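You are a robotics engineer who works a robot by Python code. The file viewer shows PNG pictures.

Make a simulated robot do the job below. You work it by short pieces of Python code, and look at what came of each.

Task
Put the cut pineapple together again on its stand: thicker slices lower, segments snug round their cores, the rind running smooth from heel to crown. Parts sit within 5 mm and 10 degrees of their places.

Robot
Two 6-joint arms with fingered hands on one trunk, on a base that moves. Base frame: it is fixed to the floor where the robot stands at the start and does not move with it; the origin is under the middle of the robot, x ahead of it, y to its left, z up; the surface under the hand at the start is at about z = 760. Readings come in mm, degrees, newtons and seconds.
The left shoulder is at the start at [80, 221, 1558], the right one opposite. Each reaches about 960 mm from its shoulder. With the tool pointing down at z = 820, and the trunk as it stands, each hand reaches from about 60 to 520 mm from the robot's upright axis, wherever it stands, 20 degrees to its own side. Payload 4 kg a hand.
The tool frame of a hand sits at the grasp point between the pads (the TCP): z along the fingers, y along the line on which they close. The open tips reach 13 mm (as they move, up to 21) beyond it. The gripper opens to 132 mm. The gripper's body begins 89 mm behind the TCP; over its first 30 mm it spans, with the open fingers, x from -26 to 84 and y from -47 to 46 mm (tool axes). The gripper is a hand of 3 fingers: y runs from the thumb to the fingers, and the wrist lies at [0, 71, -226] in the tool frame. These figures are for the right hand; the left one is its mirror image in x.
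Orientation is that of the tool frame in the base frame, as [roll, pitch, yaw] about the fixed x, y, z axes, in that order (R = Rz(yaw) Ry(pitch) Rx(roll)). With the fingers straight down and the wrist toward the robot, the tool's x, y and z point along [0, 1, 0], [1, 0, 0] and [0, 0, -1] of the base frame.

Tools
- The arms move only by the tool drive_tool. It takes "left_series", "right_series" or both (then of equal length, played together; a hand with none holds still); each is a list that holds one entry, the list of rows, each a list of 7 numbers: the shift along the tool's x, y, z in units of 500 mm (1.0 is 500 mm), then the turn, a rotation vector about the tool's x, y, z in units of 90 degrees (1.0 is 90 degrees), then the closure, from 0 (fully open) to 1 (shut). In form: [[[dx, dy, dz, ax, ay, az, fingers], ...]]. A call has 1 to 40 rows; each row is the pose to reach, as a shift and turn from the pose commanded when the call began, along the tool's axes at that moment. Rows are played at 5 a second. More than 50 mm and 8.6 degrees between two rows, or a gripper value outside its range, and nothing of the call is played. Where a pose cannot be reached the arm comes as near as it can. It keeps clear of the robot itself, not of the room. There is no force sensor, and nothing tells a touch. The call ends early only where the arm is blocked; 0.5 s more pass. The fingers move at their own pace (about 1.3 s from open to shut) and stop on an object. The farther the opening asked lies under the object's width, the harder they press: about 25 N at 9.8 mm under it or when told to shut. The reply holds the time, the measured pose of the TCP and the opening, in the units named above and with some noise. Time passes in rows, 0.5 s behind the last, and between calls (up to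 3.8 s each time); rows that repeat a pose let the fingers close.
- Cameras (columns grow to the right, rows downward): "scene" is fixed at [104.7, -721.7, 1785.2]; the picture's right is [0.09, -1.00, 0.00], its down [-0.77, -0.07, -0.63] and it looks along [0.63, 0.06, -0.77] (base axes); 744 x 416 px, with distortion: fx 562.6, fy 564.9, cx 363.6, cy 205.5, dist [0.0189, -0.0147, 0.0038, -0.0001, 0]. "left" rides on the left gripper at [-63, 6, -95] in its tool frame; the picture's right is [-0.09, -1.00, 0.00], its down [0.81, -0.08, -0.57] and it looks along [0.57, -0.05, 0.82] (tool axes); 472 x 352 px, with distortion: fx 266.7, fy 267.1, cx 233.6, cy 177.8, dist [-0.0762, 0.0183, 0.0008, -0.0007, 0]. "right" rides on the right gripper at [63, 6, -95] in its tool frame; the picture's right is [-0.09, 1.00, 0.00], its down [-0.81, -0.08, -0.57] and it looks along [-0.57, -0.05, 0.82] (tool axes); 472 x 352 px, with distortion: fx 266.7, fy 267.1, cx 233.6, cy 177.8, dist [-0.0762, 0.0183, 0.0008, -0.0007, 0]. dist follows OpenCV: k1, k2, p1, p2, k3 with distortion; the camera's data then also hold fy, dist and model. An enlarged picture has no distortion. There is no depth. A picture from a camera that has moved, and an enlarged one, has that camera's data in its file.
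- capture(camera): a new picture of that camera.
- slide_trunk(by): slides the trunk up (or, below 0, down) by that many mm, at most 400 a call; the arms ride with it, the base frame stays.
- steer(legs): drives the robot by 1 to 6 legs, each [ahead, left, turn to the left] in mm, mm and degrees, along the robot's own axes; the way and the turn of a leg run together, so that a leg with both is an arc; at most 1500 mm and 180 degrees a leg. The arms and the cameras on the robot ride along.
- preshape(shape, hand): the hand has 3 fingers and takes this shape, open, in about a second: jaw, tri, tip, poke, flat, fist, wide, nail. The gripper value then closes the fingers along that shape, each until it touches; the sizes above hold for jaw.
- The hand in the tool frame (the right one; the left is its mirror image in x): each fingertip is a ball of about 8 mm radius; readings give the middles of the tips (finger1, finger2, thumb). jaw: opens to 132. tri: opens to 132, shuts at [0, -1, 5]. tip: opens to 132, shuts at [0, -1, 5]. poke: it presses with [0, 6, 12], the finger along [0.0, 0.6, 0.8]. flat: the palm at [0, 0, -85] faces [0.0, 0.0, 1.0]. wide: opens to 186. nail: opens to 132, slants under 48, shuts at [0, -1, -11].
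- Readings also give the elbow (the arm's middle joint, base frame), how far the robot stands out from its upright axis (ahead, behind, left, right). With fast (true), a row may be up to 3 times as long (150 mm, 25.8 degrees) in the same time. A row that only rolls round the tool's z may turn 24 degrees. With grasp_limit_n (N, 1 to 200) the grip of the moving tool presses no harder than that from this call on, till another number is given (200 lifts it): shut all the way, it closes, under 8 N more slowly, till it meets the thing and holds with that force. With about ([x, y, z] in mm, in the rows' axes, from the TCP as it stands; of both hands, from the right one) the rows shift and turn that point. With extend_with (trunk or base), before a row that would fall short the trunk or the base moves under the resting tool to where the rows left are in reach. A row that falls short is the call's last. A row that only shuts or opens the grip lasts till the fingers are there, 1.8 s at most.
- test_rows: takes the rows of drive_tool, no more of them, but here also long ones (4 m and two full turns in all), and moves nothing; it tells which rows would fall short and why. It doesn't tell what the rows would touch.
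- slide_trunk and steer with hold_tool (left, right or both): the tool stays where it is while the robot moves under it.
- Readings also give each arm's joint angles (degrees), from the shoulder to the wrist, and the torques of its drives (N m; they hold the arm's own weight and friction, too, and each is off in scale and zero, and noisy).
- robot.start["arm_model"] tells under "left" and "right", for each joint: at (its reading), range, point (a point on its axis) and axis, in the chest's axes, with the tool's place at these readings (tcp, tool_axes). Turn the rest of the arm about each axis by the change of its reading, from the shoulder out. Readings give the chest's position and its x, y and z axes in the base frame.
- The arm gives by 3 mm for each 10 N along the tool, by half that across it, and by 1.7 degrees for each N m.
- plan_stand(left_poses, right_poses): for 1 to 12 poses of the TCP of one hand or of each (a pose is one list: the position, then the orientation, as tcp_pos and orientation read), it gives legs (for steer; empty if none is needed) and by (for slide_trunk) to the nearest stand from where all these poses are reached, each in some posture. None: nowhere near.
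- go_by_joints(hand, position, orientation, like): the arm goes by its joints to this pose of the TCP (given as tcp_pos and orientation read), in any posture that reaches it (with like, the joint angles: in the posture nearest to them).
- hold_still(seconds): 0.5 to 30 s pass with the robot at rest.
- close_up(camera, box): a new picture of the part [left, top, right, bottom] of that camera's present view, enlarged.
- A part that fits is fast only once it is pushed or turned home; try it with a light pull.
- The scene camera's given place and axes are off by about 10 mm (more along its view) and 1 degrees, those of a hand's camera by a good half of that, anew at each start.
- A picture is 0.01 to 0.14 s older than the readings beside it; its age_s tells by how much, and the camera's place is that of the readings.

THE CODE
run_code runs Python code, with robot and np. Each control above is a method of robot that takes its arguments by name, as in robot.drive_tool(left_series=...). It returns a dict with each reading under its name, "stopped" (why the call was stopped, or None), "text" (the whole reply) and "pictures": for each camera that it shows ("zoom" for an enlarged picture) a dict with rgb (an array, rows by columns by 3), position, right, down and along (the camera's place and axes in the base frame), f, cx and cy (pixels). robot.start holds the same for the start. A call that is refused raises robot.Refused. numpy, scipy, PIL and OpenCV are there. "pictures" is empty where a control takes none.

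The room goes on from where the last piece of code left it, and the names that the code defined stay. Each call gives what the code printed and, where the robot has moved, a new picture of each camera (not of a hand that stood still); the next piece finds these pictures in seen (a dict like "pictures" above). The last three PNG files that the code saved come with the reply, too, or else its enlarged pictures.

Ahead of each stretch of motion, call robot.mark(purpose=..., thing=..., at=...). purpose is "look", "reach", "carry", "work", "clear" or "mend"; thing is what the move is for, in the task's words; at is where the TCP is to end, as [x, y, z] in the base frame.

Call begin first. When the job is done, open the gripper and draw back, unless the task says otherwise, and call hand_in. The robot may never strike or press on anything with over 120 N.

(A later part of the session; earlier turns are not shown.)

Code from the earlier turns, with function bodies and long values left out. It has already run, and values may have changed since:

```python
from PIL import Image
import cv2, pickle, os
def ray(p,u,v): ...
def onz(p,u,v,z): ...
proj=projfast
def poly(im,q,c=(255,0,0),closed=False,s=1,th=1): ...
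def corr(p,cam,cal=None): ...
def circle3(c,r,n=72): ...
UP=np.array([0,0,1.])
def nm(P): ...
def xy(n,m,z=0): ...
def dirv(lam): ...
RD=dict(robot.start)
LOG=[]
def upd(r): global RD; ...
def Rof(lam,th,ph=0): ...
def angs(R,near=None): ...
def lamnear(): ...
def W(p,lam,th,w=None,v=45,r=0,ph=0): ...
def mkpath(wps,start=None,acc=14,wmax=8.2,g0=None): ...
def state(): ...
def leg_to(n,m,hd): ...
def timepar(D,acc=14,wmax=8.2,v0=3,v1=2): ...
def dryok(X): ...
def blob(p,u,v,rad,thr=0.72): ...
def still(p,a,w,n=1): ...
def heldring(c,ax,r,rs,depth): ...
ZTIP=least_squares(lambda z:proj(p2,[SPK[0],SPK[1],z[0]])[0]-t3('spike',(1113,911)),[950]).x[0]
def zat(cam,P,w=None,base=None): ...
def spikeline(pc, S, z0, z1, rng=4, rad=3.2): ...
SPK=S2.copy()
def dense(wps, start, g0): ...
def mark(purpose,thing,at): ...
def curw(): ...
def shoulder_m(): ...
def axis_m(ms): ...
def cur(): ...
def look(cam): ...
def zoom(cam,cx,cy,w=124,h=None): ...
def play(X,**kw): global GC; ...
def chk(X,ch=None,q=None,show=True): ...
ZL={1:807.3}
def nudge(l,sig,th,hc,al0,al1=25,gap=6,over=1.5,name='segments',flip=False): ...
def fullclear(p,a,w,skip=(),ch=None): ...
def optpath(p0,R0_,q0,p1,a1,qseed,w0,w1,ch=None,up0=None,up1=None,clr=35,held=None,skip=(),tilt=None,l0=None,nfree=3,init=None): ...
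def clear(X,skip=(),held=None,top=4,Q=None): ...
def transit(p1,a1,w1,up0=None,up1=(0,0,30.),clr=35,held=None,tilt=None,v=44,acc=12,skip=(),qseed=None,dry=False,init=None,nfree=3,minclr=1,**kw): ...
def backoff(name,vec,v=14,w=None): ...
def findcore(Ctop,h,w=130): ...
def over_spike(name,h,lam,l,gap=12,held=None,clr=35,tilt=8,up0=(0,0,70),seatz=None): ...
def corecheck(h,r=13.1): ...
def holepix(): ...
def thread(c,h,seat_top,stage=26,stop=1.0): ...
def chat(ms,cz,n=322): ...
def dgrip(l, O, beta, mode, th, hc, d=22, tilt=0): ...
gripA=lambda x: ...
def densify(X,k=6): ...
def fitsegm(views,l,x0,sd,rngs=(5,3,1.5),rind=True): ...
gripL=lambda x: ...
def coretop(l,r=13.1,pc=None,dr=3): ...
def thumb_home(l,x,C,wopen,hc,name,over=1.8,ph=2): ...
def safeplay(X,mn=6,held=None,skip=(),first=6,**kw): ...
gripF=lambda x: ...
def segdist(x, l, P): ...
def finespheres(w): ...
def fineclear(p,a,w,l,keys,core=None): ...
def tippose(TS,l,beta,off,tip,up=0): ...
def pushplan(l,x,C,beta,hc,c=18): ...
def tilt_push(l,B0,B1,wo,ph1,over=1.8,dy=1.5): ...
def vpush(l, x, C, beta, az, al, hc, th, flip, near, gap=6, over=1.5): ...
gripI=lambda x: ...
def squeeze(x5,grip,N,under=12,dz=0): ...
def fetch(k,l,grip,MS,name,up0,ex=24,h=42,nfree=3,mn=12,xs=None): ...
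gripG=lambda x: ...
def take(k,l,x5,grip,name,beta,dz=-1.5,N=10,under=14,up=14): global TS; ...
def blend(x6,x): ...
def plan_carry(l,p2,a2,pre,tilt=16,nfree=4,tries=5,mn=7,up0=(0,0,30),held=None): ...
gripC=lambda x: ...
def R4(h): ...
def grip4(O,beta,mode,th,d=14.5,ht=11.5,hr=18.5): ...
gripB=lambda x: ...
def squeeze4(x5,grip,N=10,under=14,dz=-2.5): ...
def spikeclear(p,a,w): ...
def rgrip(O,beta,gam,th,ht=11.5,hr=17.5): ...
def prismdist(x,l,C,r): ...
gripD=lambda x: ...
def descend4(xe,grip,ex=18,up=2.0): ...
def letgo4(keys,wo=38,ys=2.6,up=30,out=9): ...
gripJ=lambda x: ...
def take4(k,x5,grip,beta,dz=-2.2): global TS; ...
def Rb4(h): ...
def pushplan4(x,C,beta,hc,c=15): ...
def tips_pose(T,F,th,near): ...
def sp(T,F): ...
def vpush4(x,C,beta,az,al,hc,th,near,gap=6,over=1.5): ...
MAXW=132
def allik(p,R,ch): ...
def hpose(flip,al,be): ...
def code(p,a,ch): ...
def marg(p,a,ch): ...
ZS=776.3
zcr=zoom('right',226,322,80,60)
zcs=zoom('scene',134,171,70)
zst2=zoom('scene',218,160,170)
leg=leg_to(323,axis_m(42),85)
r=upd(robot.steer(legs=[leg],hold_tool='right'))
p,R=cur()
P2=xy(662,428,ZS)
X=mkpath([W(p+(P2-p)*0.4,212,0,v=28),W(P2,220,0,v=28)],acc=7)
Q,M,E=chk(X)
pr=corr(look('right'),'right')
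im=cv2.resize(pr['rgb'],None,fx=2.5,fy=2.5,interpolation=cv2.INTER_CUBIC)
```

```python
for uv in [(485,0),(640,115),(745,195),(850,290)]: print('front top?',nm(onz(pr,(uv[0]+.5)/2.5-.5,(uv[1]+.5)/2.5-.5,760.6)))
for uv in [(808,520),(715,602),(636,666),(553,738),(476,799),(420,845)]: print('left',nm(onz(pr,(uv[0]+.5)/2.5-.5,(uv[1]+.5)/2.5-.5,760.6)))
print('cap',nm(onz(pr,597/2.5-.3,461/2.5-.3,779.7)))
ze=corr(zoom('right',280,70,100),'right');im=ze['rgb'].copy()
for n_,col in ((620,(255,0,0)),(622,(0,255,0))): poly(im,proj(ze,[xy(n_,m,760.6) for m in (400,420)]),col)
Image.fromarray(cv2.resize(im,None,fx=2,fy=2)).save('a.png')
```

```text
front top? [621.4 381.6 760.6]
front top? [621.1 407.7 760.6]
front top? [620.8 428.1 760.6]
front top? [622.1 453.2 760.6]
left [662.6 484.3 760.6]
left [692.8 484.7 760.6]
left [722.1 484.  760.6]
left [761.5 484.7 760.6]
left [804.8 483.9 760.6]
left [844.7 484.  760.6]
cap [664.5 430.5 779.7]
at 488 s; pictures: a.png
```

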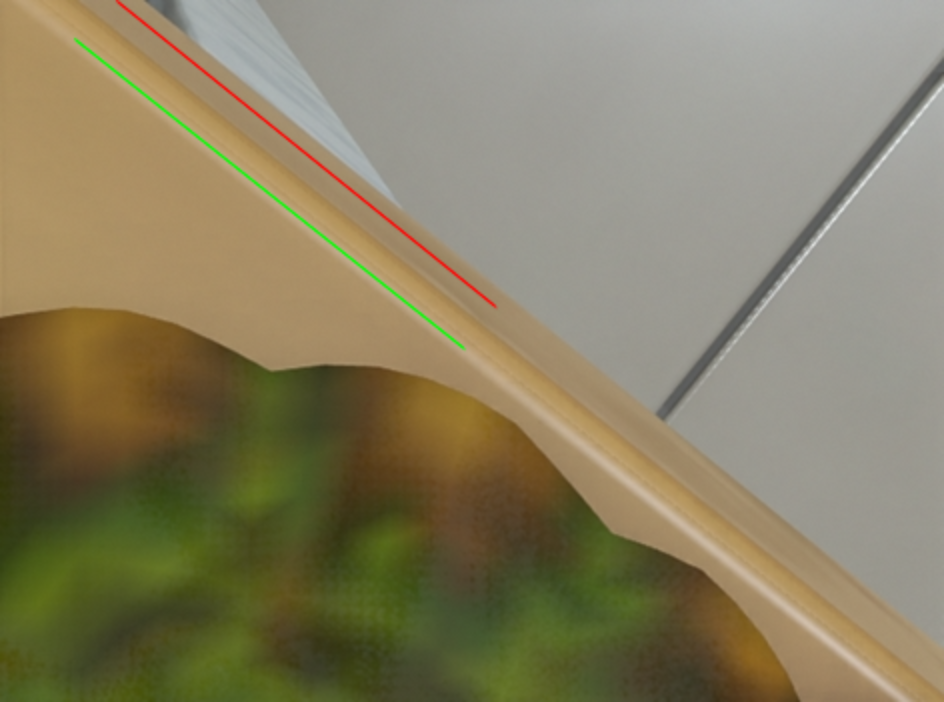

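```python
p,R=cur();TC=xy(635.5,469.8,ZS);P3=np.r_[(p+TC-xy(664.5,430.5,ZS))[:2],ZS]
mark('carry','cap',P3)
X=mkpath([W(P3,220,0,v=12)],acc=5);Q,M,E=chk(X);assert E.max()<1
play(X)
pr=corr(look('right'),'right');hp,zc=holepix();p,R=cur();cc=p+R@hp
b_=blob(zc,*proj(corr(zc,'right'),onz(pr,239,184,779.7))[0],85,0.6);CAP=onz(corr(zc,'right'),*b_[0],779.7);print('cap',nm(CAP))
im=cv2.resize(pr['rgb'],None,fx=2.5,fy=2.5,interpolation=cv2.INTER_CUBIC)
poly(im,proj(pr,[xy(620.7,m,760.6) for m in np.linspace(380,484.5,30)]+[xy(n,484.5,760.6) for n in np.linspace(620.7,850,40)]),(255,0,0),s=2.5)
Image.fromarray(im).save('a.png')
```

```text
plan rows 6 margins [104.  82.  39. 135.  18. 128.] err 0.1 elbow 206 lowz 776
t 489.8 nmz [632.8 467.3 776.9] ang [220.2   0.1   0.2] w 56.6 off [-0.3 -0.2  0.6] []
cap [635.4 469.7 779.7]
at 490 s; pictures: scene, right, a.png
```

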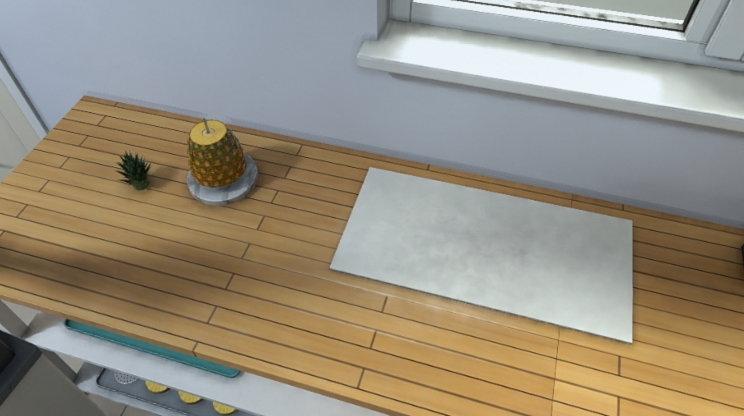

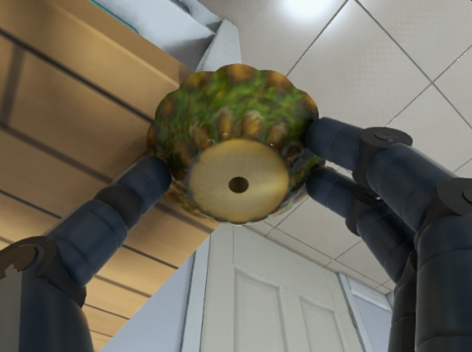

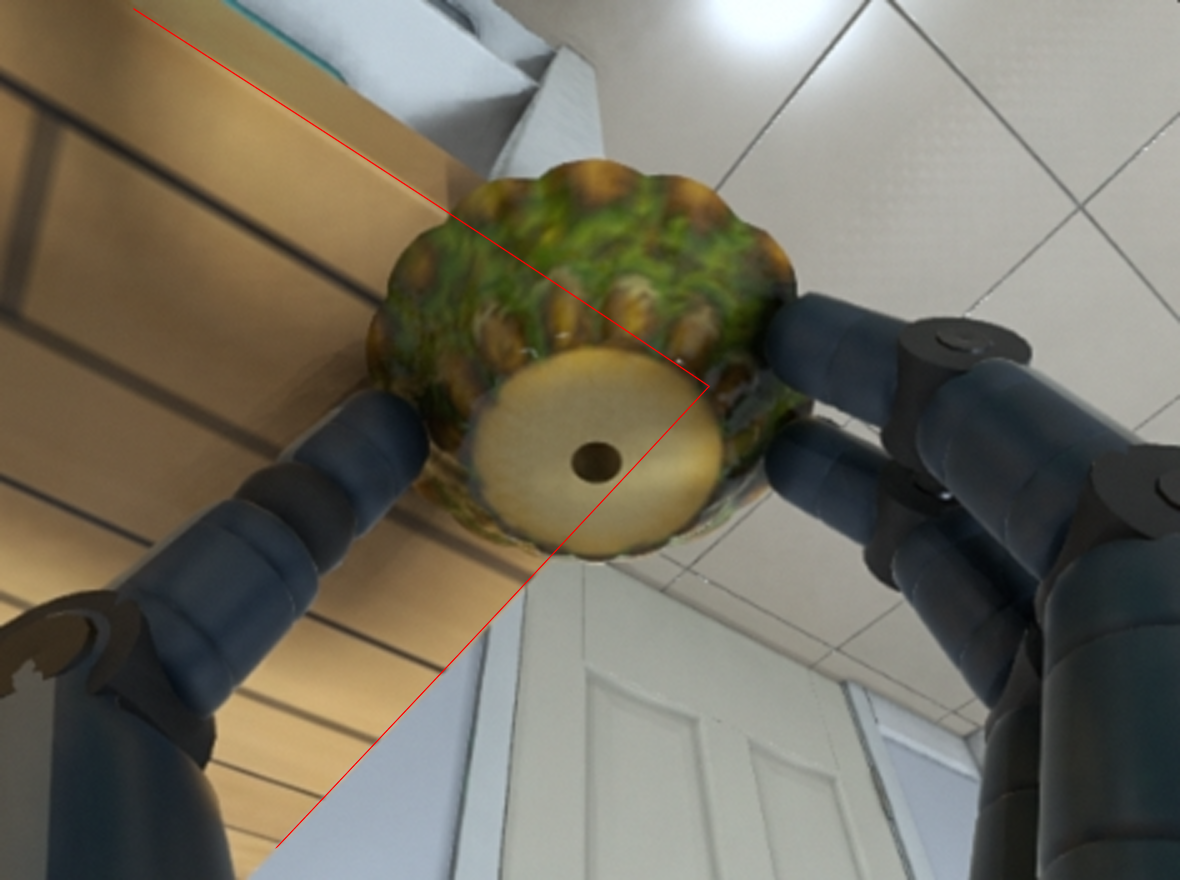

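```python
p,R=cur();a=np.array(angs(R,lamnear()));G=np.r_[CAP[:2],763.7];mark('reach','cap',G)
X=np.vstack([still(p+[0,0,1.5],a,80,1),mkpath([W(np.r_[CAP[:2],781],250,0,w=92,v=20),W(np.r_[CAP[:2],777],308,0,w=92,v=20)],start=np.r_[p+[0,0,1.5],a],g0=1-80/MAXW,acc=14,wmax=8.2)])
Q,M,E=chk(X);print(Q[-1].round(0));assert E.max()<1 and dryok(X)
play(X);print(RD['right_fingertips'])
pr=corr(look('right'),'right');zc=zat('right',CAP,110);pc=corr(zc,'right')
b_=blob(zc,*proj(pc,CAP)[0],85,0.6);C2=onz(pc,*b_[0],779.7);print('cap',nm(C2),'before',nm(CAP))
im=cv2.resize(pr['rgb'],None,fx=2.5,fy=2.5,interpolation=cv2.INTER_CUBIC)
poly(im,proj(pr,[xy(620.7,m,760.6) for m in np.linspace(400,484.5,30)]+[xy(n,484.5,760.6) for n in np.linspace(620.7,720,40)]),(255,0,0),s=2.5)
Image.fromarray(im).save('a.png')
```

```text
plan rows 15 margins [104.  71.  40. 122.  20.  59.] err 0.1 elbow 132 lowz 777
[  -1.    5.   68.  -38.  -50. -113.]
t 493.3 nmz [635.2 469.9 777.3] ang [307.9   0.4  -0.1] w 91.2 off [-0.1  0.2  0.3] []
[[12.3, 54.4, 4.4], [-12.1, 53.5, 4.4], [0.5, -55.2, 4.3]]
cap [635.1 470.7 779.7] before [635.4 469.7 779.7]
at 493 s; pictures: scene, right, a.png
```

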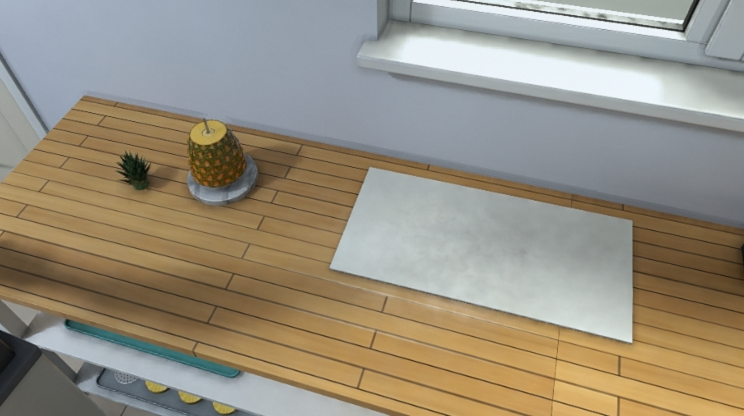

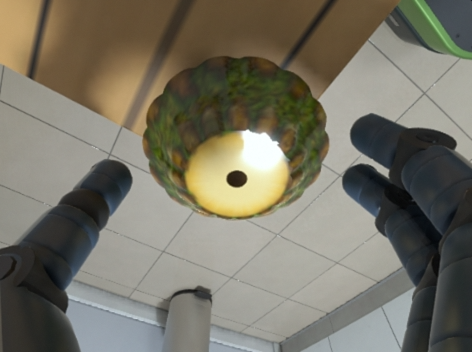

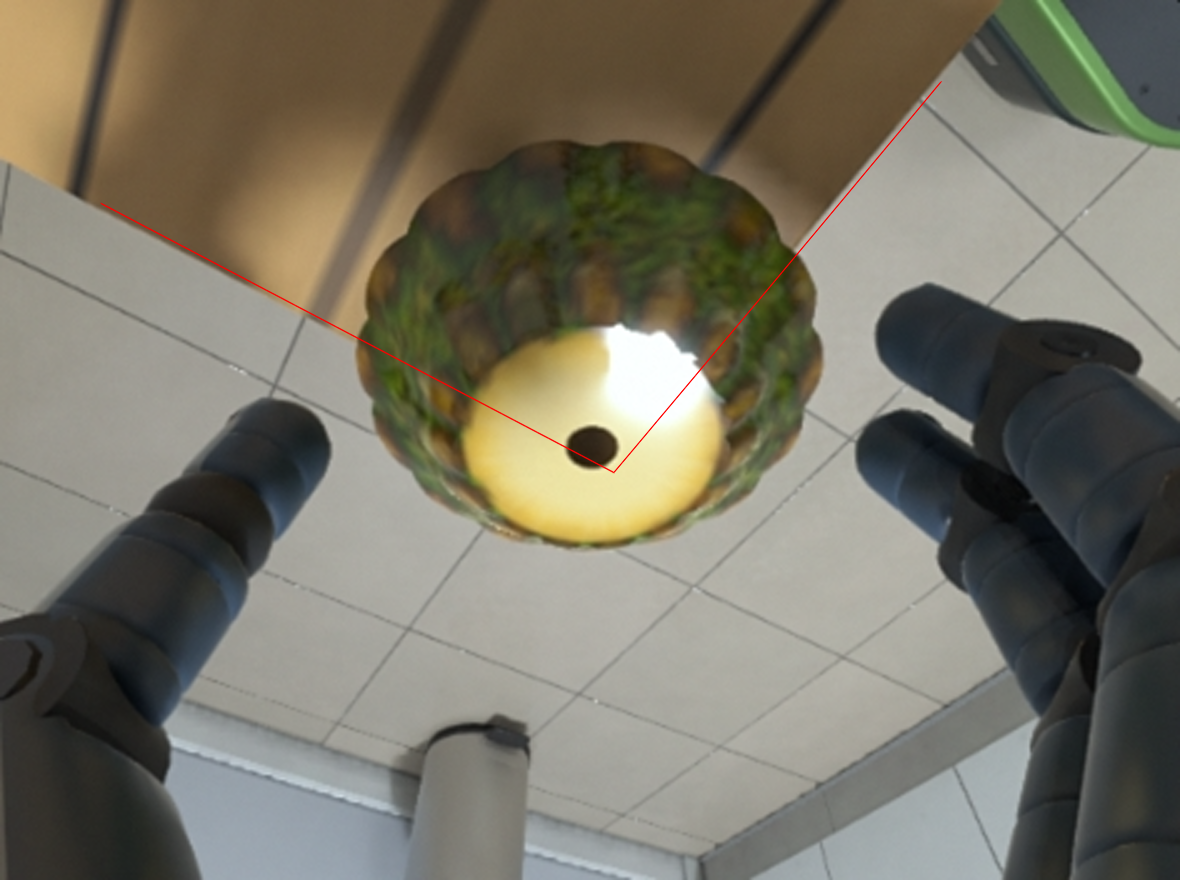

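```python
p,R=cur();CAP=(CAP+C2)/2;G=np.r_[CAP[:2],763.7]-R[:,1]*[.8,.8,0];a=np.array([308.,0,0])
X=np.vstack([mkpath([W(G+[0,0,1],308,0,w=90,v=8,r=1),W(G,308,0,w=87,v=4)]),still(G,a,80,1),still(G,a,62,4)]);Q,M,E=chk(X);assert E.max()<1
play(X,grasp_limit_n=12);print(RD['right_fingertips'])
pr=corr(look('right'),'right');zc=zat('right',CAP,110);pc=corr(zc,'right')
b_=blob(zc,*proj(pc,CAP)[0],85,0.6);C2=onz(pc,*b_[0],779.7);print('cap',nm(C2),'before',nm(CAP))
Image.fromarray(cv2.resize(pr['rgb'],None,fx=2.5,fy=2.5,interpolation=cv2.INTER_CUBIC)).save('a.png')
```

```text
plan rows 8 margins [106.  71.  62. 124.  66.  59.] err 0.0 elbow 134 lowz 764
t 496.0 nmz [636.1 470.6 763.3] ang [307.9  -0.1   0. ] w 71.2 off [ 0.2 -0.2 -0.4] []
[[12.4, 44.9, 4.6], [-12.4, 44.7, 4.9], [-0.5, -43.9, 4.1]]
cap [633.9 471.2 779.7] before [635.2 470.2 779.7]
at 496 s; pictures: scene, right, a.png
```

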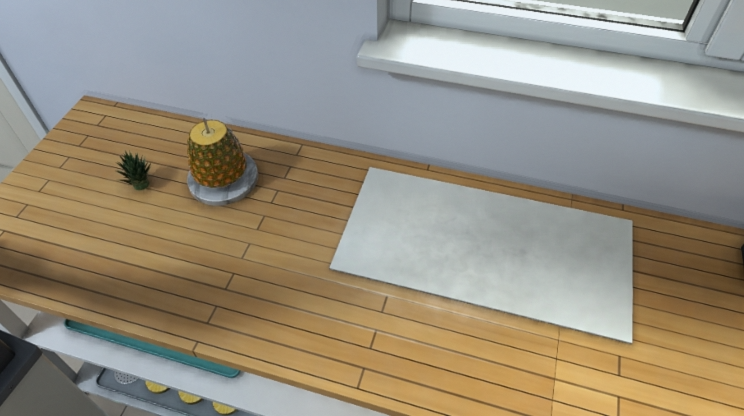

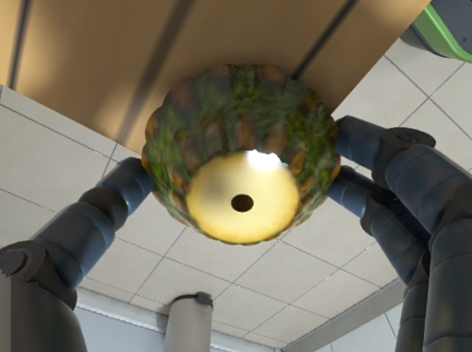

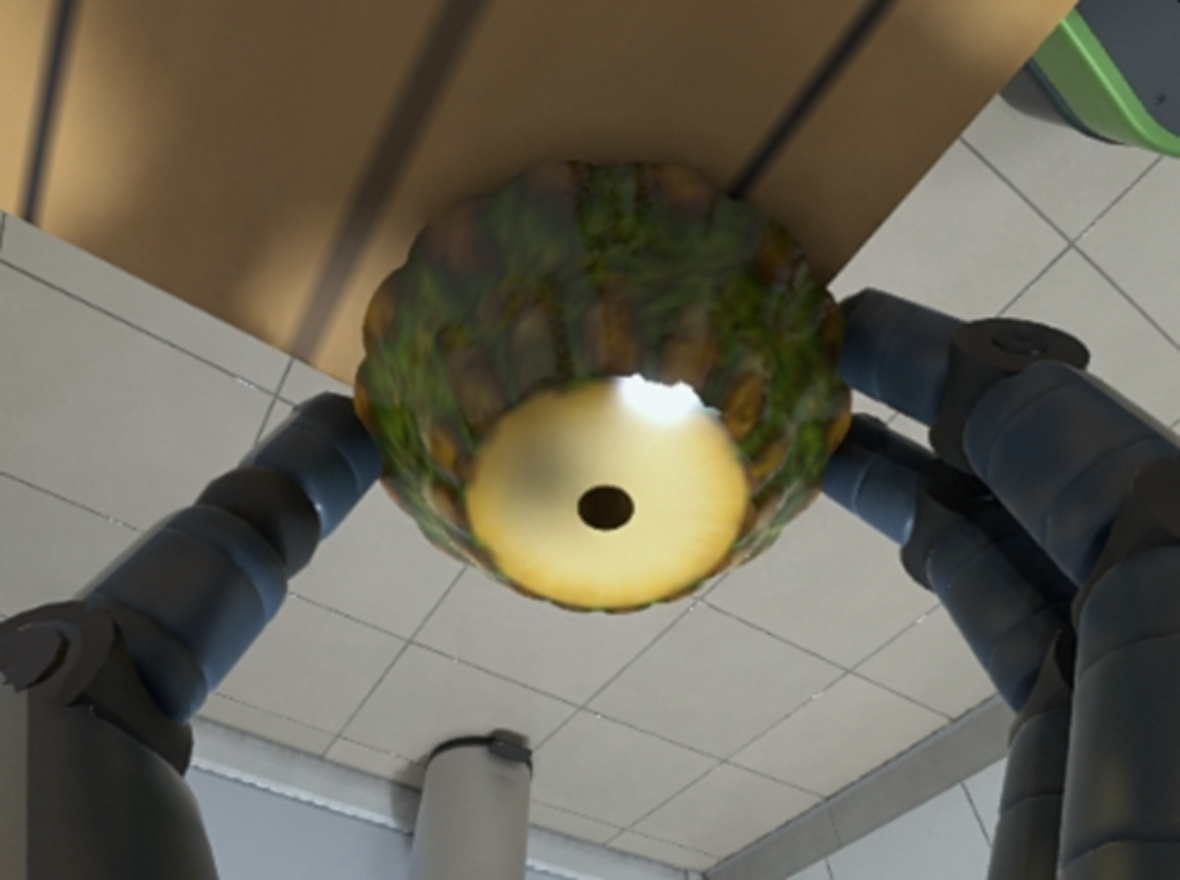

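```python
p,R=cur();CT=R.T@(C2-p);AX=R.T@UP;ag=np.array(angs(R,lamnear()));print(CT,AX,ag)
h0,zc0=holepix();prg=pr
mark('carry','cap',SPK+[0,0,921])
X=mkpath([W(p+[0,0,24],*ag[:2],ph=ag[2],v=7,r=7),W(p+[0,0,34]+dirv(308)*45,*ag[:2],ph=ag[2],v=14)],acc=5);Q,M,E=chk(X);assert E.max()<1
play(X);print(RD['right_fingertips'])
h1,zc=holepix();print('shift',h1-h0)
pr=corr(look('right'),'right');Image.fromarray(cv2.resize(pr['rgb'],None,fx=2.5,fy=2.5,interpolation=cv2.INTER_CUBIC)).save('a.png')
```

```text
[ -1.8   1.4 -16.4] [ 0. -0. -1.] [307.9  -0.1   0. ]
plan rows 8 margins [103.  64.  64. 125.  63.  50.] err 0.0 elbow 91 lowz 768
t 498.1 nmz [664.1 435.1 797. ] ang [307.9  -0.1   0. ] w 71.1 off [ 0.3 -0.1 -0.3] []
[[11.8, 43.9, 4.3], [-12.4, 44.7, 4.9], [-0.5, -43.9, 4.1]]
shift [ 0.  -0.1  0. ]
at 498 s; pictures: scene, right, a.png
```

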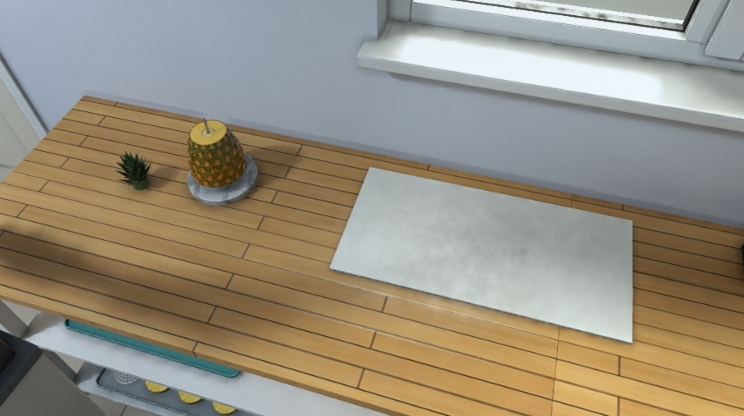

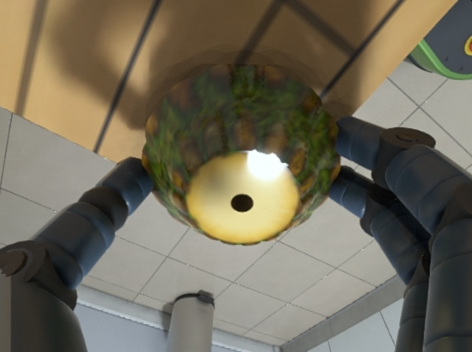

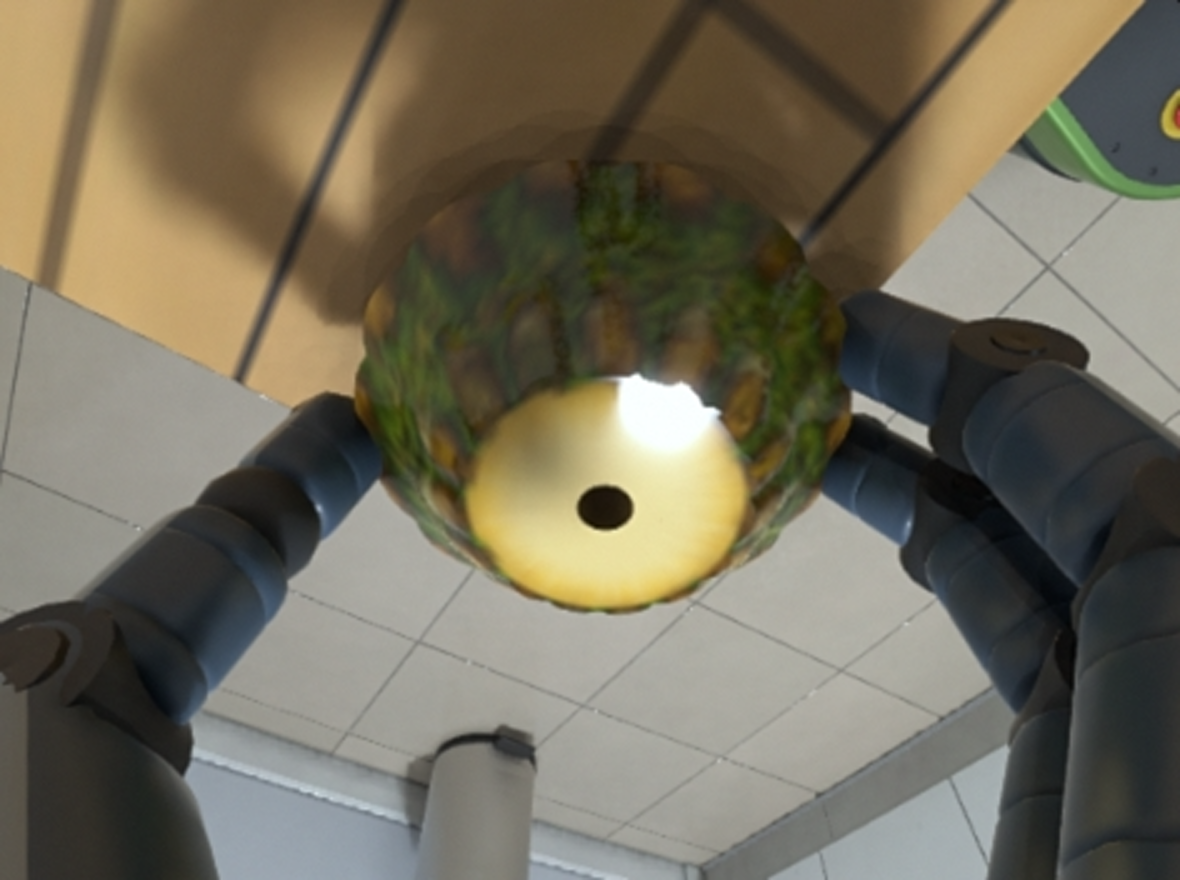

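```python
p,R=cur();pr=corr(look('right'),'right')
def notch(uvs,s,ztool,lam,c):
    out=[]
    for u_,v_ in uvs:
        o,d=ray(pr,(u_+.5)/s-.5,(v_+.5)/s-.5);o=R.T@(o-p);d=R.T@d;q=o+d*(ztool-o[2])/d[2];q=q[:2]-c
        out.append((round(float((lam-np.degrees(np.arctan2(q[1],q[0])))%24),1),round(float(np.hypot(*q)),1)))
    return out
print('orig ',notch([(445,118),(546,119),(610,157),(368,151),(305,214)],2,774.9-760.6,211,np.array([1.5,0.8])))
print('corner',notch([(600,144),(487,166),(408,234),(710,176),(778,240)],2.5,777.3-760.6,307.9,np.array([-0.7,-0.4])))
print('held',notch([(408,262),(366,355),(490,195),(612,163)],2.5,2.7,307.9,CT[:2]))
# stack top from the scene picture taken earlier
pc=corr(zst2,'scene');Cc=SPK+[0.7,-0.3,917.6]
az=np.arange(120,300,0.25);rows=[]
for dz in np.arange(-6,30,0.25):
    rr=41+max(dz,0)*0.42+min(dz,0);P=np.array([Cc+dirv(a_)*rr-[0,0,max(dz,0)] for a_ in az]);uv=proj(pc,P).astype(np.float32)
    rows.append(cv2.remap(zst2['rgb'],uv[None,:,0],uv[None,:,1],cv2.INTER_CUBIC)[0])
im=cv2.resize(np.array(rows),None,fx=2,fy=2);im=np.clip(im*1.5,0,255).astype(np.uint8)
for a_ in range(120,300,24): x=int((a_-120)*8);cv2.line(im,(x,0),(x,30),(255,0,0),1);cv2.putText(im,str(a_),(x+2,14),0,0.5,(255,0,0),1)
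Image.fromarray(im).save('a.png')
```

```text
orig  [(23.2, 40.1), (20.9, 41.3), (0.7, 41.2), (22.1, 39.8), (0.7, 41.2)]
corner [(13.5, 42.0), (13.5, 42.0), (13.1, 41.1), (13.2, 41.6), (15.4, 40.8)]
held [(10.7, 41.0), (11.2, 39.9), (13.2, 42.0), (14.2, 43.0)]
at 498 s; pictures: a.png
```

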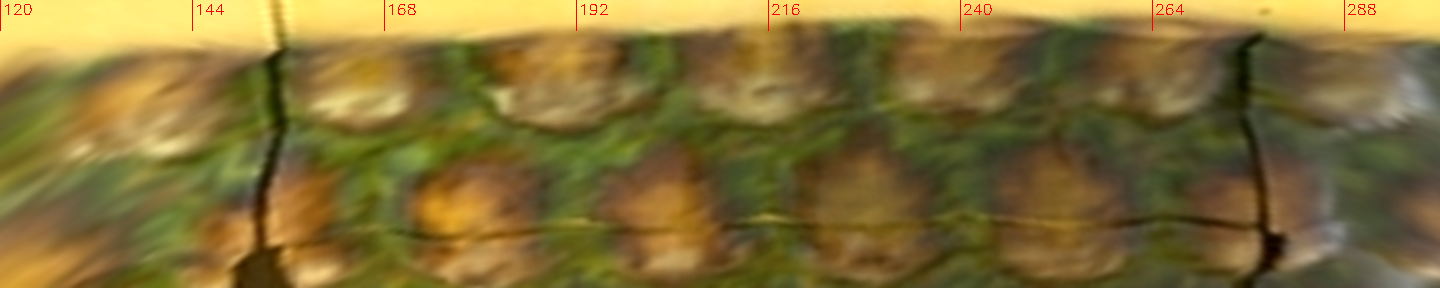

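```python
HC=19.1;held=heldring(CT,AX,35,8,HC-5)
a1=[210,ag[1],ag[2]];p1=SPK+[0.7,-0.3,ZTIP+HC+14]-Rof(*a1)@CT
best=None
for nf,cl in ((3,45),(4,45)):
    X=transit(p1,a1,curw(),up0=np.array([0,0,30.])+dirv(315)*40,up1=(0,0,35),clr=cl,held=held,tilt=6,v=36,acc=9,nfree=nf,dry=True)
    if best is None or len(X)<len(best): best=X
```

```text
plan rows 23 margins [ 18.  54.  37. 130.  31.  38.] err 0.0 elbow 32 lowz 801
   clear spike:8@22/37 table:24@0/6 stack3:44@22/6 crown:46@11/12
   669,431,801 308/-0/0 | 717,389,833 298/-0/-0 | 784,318,869 282/-0/-0 | 849,244,904 265/-0/-0 | 914,175,948 251/-1/1 | 973,100,989 237/-0/1 | 1023,10,1002 220/-0/0 | 1045,-51,982 210/-0/0
plan rows 23 margins [ 18.  56.  38. 130.  33.  39.] err 0.0 elbow 38 lowz 800
   clear spike:8@22/37 table:24@0/6 stack3:44@22/6 crown:45@11/12
   669,431,800 307/-0/0 | 719,386,824 297/-0/-0 | 788,321,867 282/-0/-0 | 854,252,909 267/-0/0 | 915,175,942 251/-0/0 | 979,100,974 236/-0/1 | 1035,15,994 222/-0/1 | 1046,-50,982 211/-0/0
at 498 s; pictures: none, as the robot has not moved
```

```python
X=best;print(clear(densify(X),held=held,top=5))
mark('carry','cap',SPK+[0,0,ZL[5]+HC]-Rof(*a1)@CT)
safeplay(X,mn=6,held=held)
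h1,zc=holepix();print('shift',h1-h0,RD['right_fingertips'])
p,R=cur();top=p+R@CT;print('model top - spike',(top-SPK)[:2],top[2])
zs=zat('scene',SPK+[0,0,ZTIP+5]);pc=corr(zs,'scene');im=zs['rgb'].copy()
poly(im,proj(pc,circle3(top,20)) if False else proj(pc,[top+dirv(a_)*20 for a_ in range(0,361,10)]),(255,0,0));poly(im,proj(pc,[top+dirv(a_)*4 for a_ in range(0,361,20)]),(255,0,0));poly(im,proj(pc,[SPK+[0,0,917.6],SPK+[0,0,ZTIP]]),(0,0,255))
Image.fromarray(np.vstack([zs['rgb'],im])).save('a.png')
```

```text
clear spike:8@138/37 table:20@0/6 stack3:44@138/6 crown:45@70/12 stack2:67@138/6
8
plan rows 23 margins [ 18.  54.  37. 130.  31.  38.] err 0.0 elbow 32 lowz 801
   clear spike:8@132/37 table:24@0/6 stack3:44@132/6 crown:45@64/12 stack2:67@132/6
   clear spike:22@18/12
t 503.1 nmz [1048.4  -51.6  975.1] ang [210.3  -0.3  -0.2] w 70.7 off [ 3.   0.9 -1.5] []
shift [-0.1 -0.2 -0.1] [[11.8, 43.9, 4.3], [-11.9, 45.2, 5.4], [-0.5, -43.9, 4.1]]
model top - spike [3.8 0.6] 991.4865856786881
at 503 s; pictures: scene, right, a.png
```

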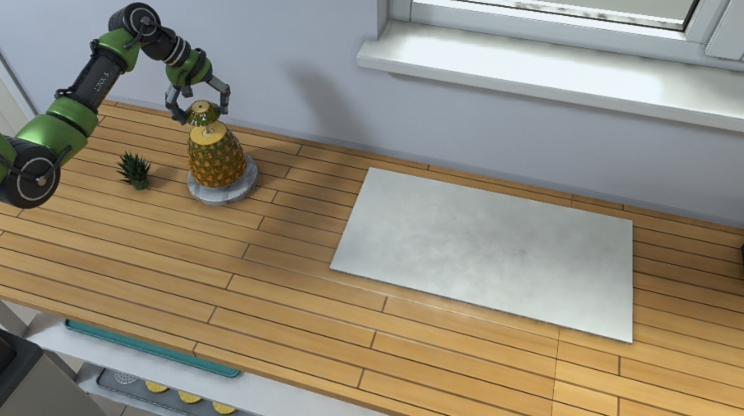

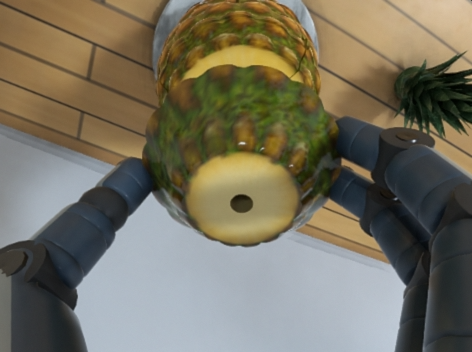

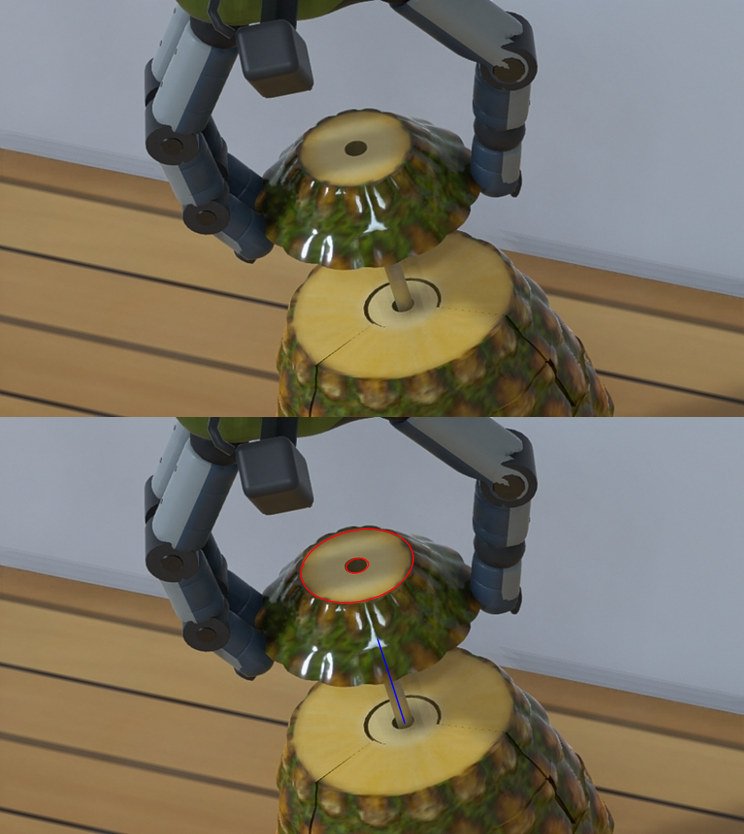

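```python
for i in range(3):
    r=robot.capture(camera='right');print(r.get('clock'),r.get('right_tcp_pos'),r['pictures']['right']['position'])
print(X[-1,:3],RD['right_tcp_pos'],cur()[0])
zs=zat('scene',SPK+[0,0,ZTIP+5]);pc=corr(zs,'scene')
b_=blob(zs,*proj(pc,top)[0],22,0.6);print(b_)
for z_ in (991.5,993): print(z_,(onz(pc,*b_[0],z_)-SPK)[:2])
o=spikeline(pc,SPK,921,934);print('spike',o)
print('lateral hole',(onz(pc,*b_[0],992)-SPK)@o[2])
```

```text
None None [ 947.7 -300.5 1069.9]
None None [ 947.7 -300.5 1069.9]
None None [ 947.7 -300.5 1069.9]
[1006.5 -288.4  976.6] [1009.9, -287.5, 975.8] [1009.5 -287.4  975.1]
((355.2676029205322, 148.14703750610352), array([14.8, 22.7]))
991.5 [3.8 1.2]
993 [2.  0.3]
spike (np.float64(0.25000000000014566), 6.0, array([ 0.4, -0.9,  0. ]), array([[[179, 168, 121],
        [179, 168, 122],
        [179, 168, 121],
        ...,
        [128, 116,  82],
        [129, 117,  83],
        [130, 118,  84]],

       [[179, 168, 121],
        [179, 168, 121],
        [179, 168, 121],
        ...,
        [128, 117,  83],
        [129, 118,  84],
        [130, 119,  85]],

       [[180, 169, 121],
        [180, 169, 122],
        [180, 169, 122],
        ...,
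        [129, 118,  84],
        [130, 119,  85],
        [131, 120,  86]],

       ...,

       [[175, 151,  75],
        [174, 151,  75],
        [174, 151,  74],
        ...,
        [122, 101,  54],
        [122, 102,  54],
        [123, 103,  55]],

       [[174, 151,  74],
        [174, 151,  74],
        [174, 151,  74],
        ...,
        [120, 100,  53],
        [120, 100,  53],
        [120, 100,  54]],

       [[174, 150,  74],
        [174, 150,  74],
        [174, 150,  74],
        ...,
        [120, 100,  54],
        [120, 100,  54],
        [120, 100,  55]]], shape=(60, 401, 3), dtype=uint8))
lateral hole 0.5820885174616828
at 503 s; pictures: 1300_zoom.png
```

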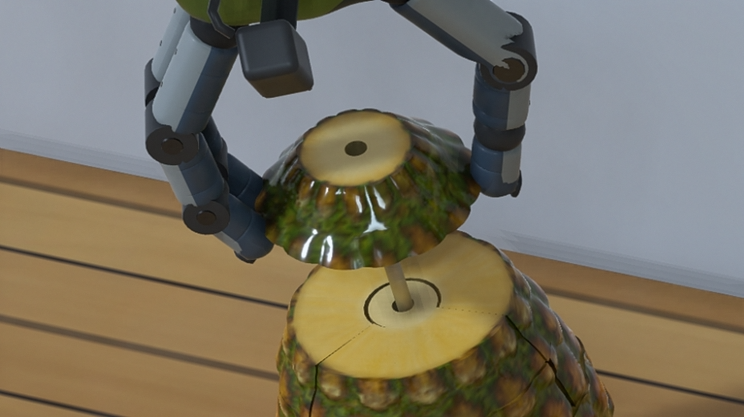

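```python
ok=thread([-2.7,-1.1,0],HC,917.6+HC,stage=22,stop=5.0);print(ok)
p,R=cur();top=p+R@CT;print('top',top-SPK,RD['right_fingertips'],RD['right_gripper_width'])
zs=zat('scene',SPK+[0,0,935]);Image.fromarray(zs['rgb']).save('a.png')
```

```text
t 504.5 nmz [1046.4  -52.5  953.6] ang [210.3  -0.3  -0.2] w 70.6 off [0.5 0.7 0.5] []
shift in hand [-0.1 -0.  -0. ] [[11.8, 43.9, 4.3], [-11.9, 45.2, 5.4], [-0.5, -43.9, 4.1]]
plan rows 5 margins [ 18.  78.  60. 131.  38.  48.] err 0.0 elbow 65 lowz 925
   clear stack3:-7@0/12 stack2:16@0/12 spike:27@0/6 stack:42@0/12
t 506.2 nmz [1047.4  -53.2  928.1] ang [210.2  -0.1  -0.1] w 60.2 off [ 0.9 -1.   2.8] []
True
top [  2.5  -0.8 944.5] [[11.4, 38.2, 5.3], [-12.2, 40.4, 4.9], [-0.2, -37.1, 2.6]] 60.2
at 506 s; pictures: scene, right, b.png, a.png
```

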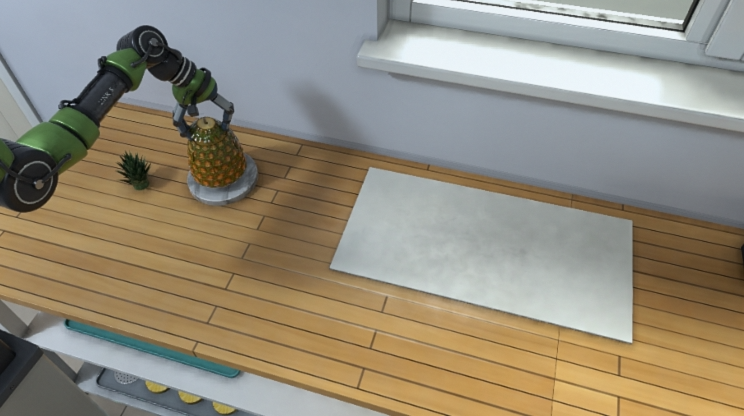

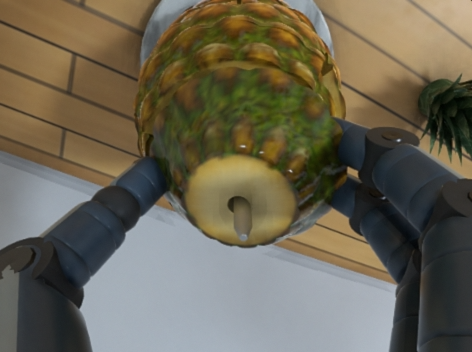

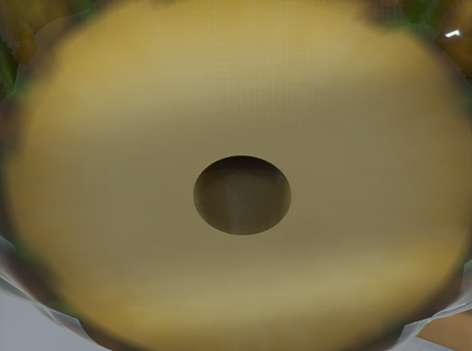

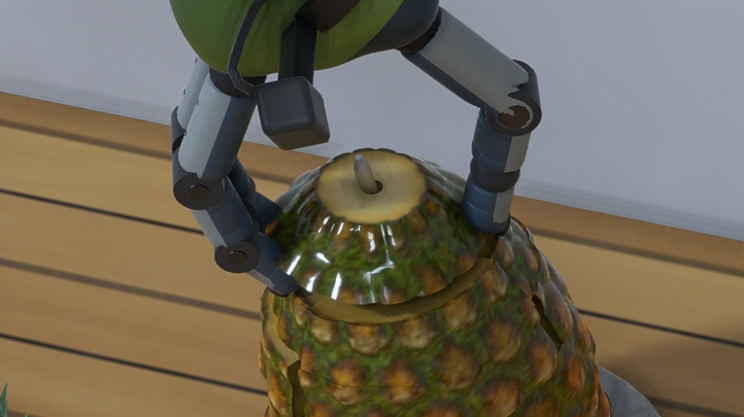

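```python
zs=zat('scene',SPK+[0,0,900],110);Image.fromarray(cv2.resize(zs['rgb'],None,fx=2,fy=2,interpolation=cv2.INTER_CUBIC)).save('a.png')
zr=zoom('right',240,130,260);Image.fromarray(cv2.resize(zr['rgb'],None,fx=2.5,fy=2.5,interpolation=cv2.INTER_CUBIC)).save('b.png')
print(RD['right_joint torques'],LOG[-2]['right_joint torques'])
```

```text
[-1.37, 8.35, -0.87, 4.77, 0.4, 0.03, 0.27] [-0.86, 11.86, -1.43, 6.98, -0.29, 0.33, 0.25]
at 506 s; pictures: a.png, b.png
```

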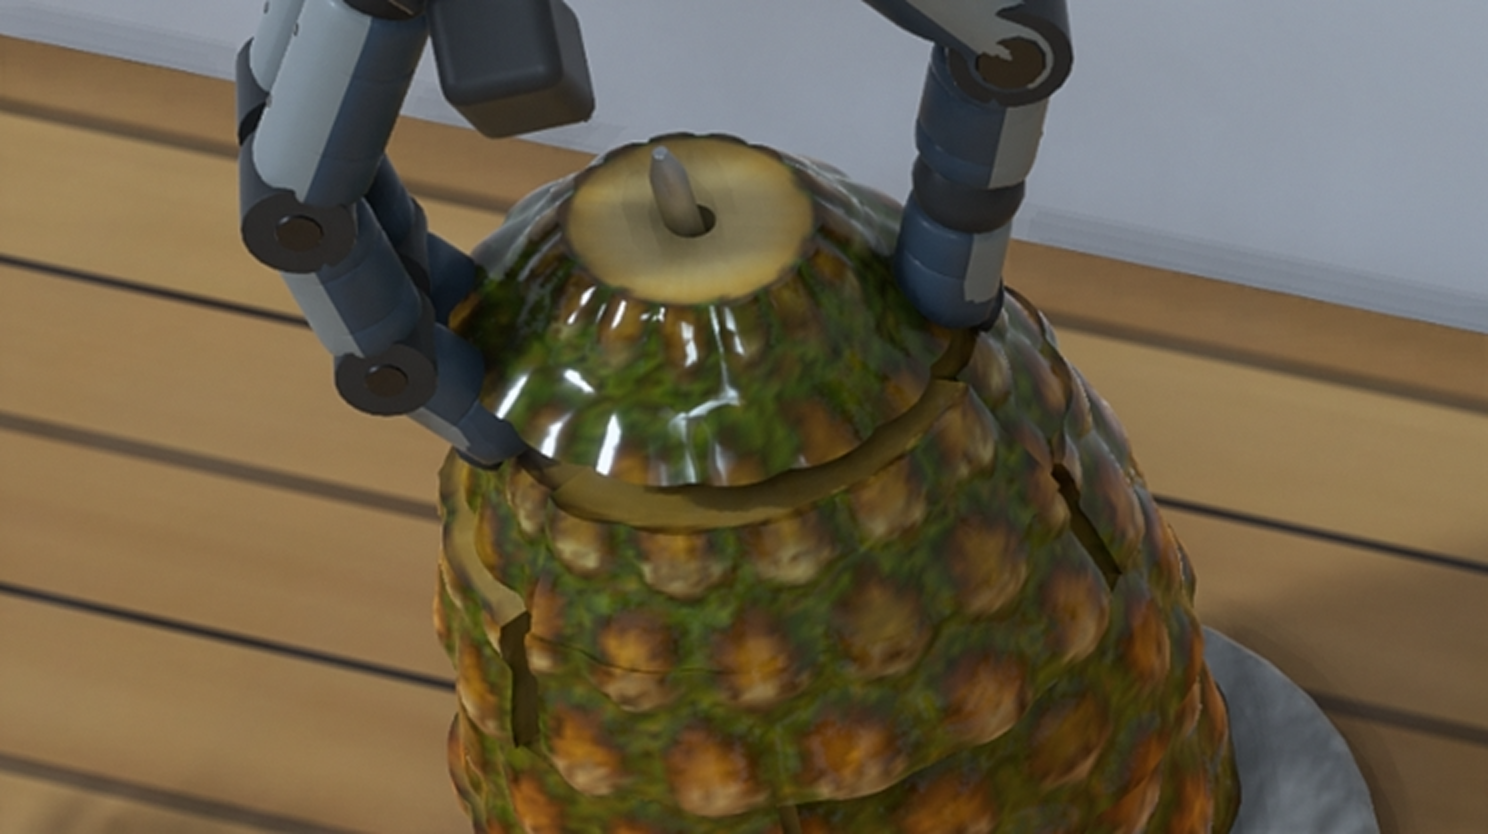

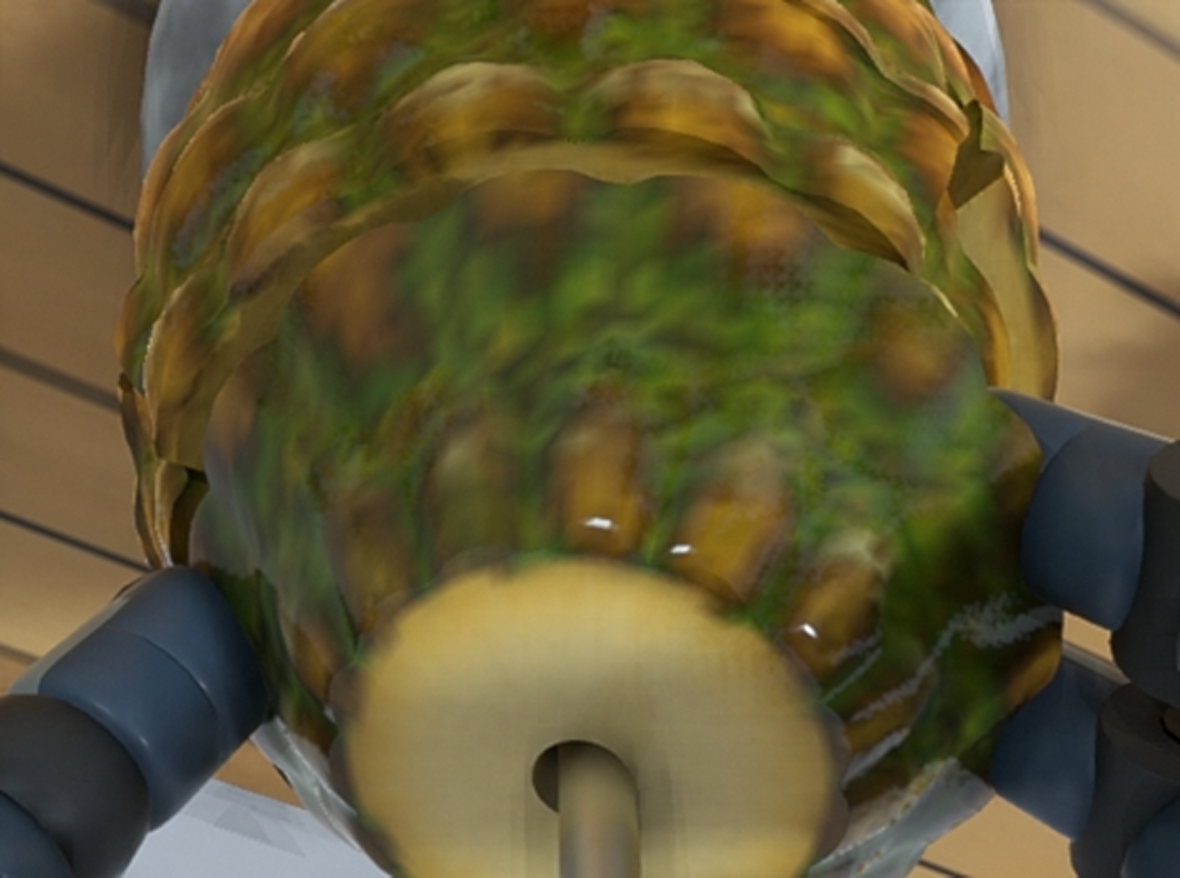

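```python
p,R=cur();a=np.array(angs(R,lamnear()));p2=p+[0,0,5.5];p3=p+[0,0,62];mark('clear','cap',p3)
X=np.vstack([still(p+[0,0,3.5],a,62,1),still(p2,a,62,1),still(p2,a,78,1),still(p2,a,96,2),timepar(dense([W(p3,*a[:2],ph=a[2],v=18)],np.r_[p2,a],1-96/MAXW),acc=8)]);Q,M,E=chk(X);assert E.max()<1
play(X)
zs=zat('scene',SPK+[0,0,900],110);Image.fromarray(cv2.resize(zs['rgb'],None,fx=2,fy=2,interpolation=cv2.INTER_CUBIC)).save('a.png')
zr=zat('right',SPK+[0,0,915],210);Image.fromarray(cv2.resize(zr['rgb'],None,fx=2.5,fy=2.5,interpolation=cv2.INTER_CUBIC)).save('b.png')
```

```text
plan rows 10 margins [ 18.  79.  54. 131.  32.  45.] err 0.0 elbow 65 lowz 932
t 509.9 nmz [1045.9  -53.7  985.6] ang [210.3  -0.2  -0.2] w 96.7 off [-1.5 -0.1 -4.5] []
at 510 s; pictures: scene, right, a.png, b.png
```

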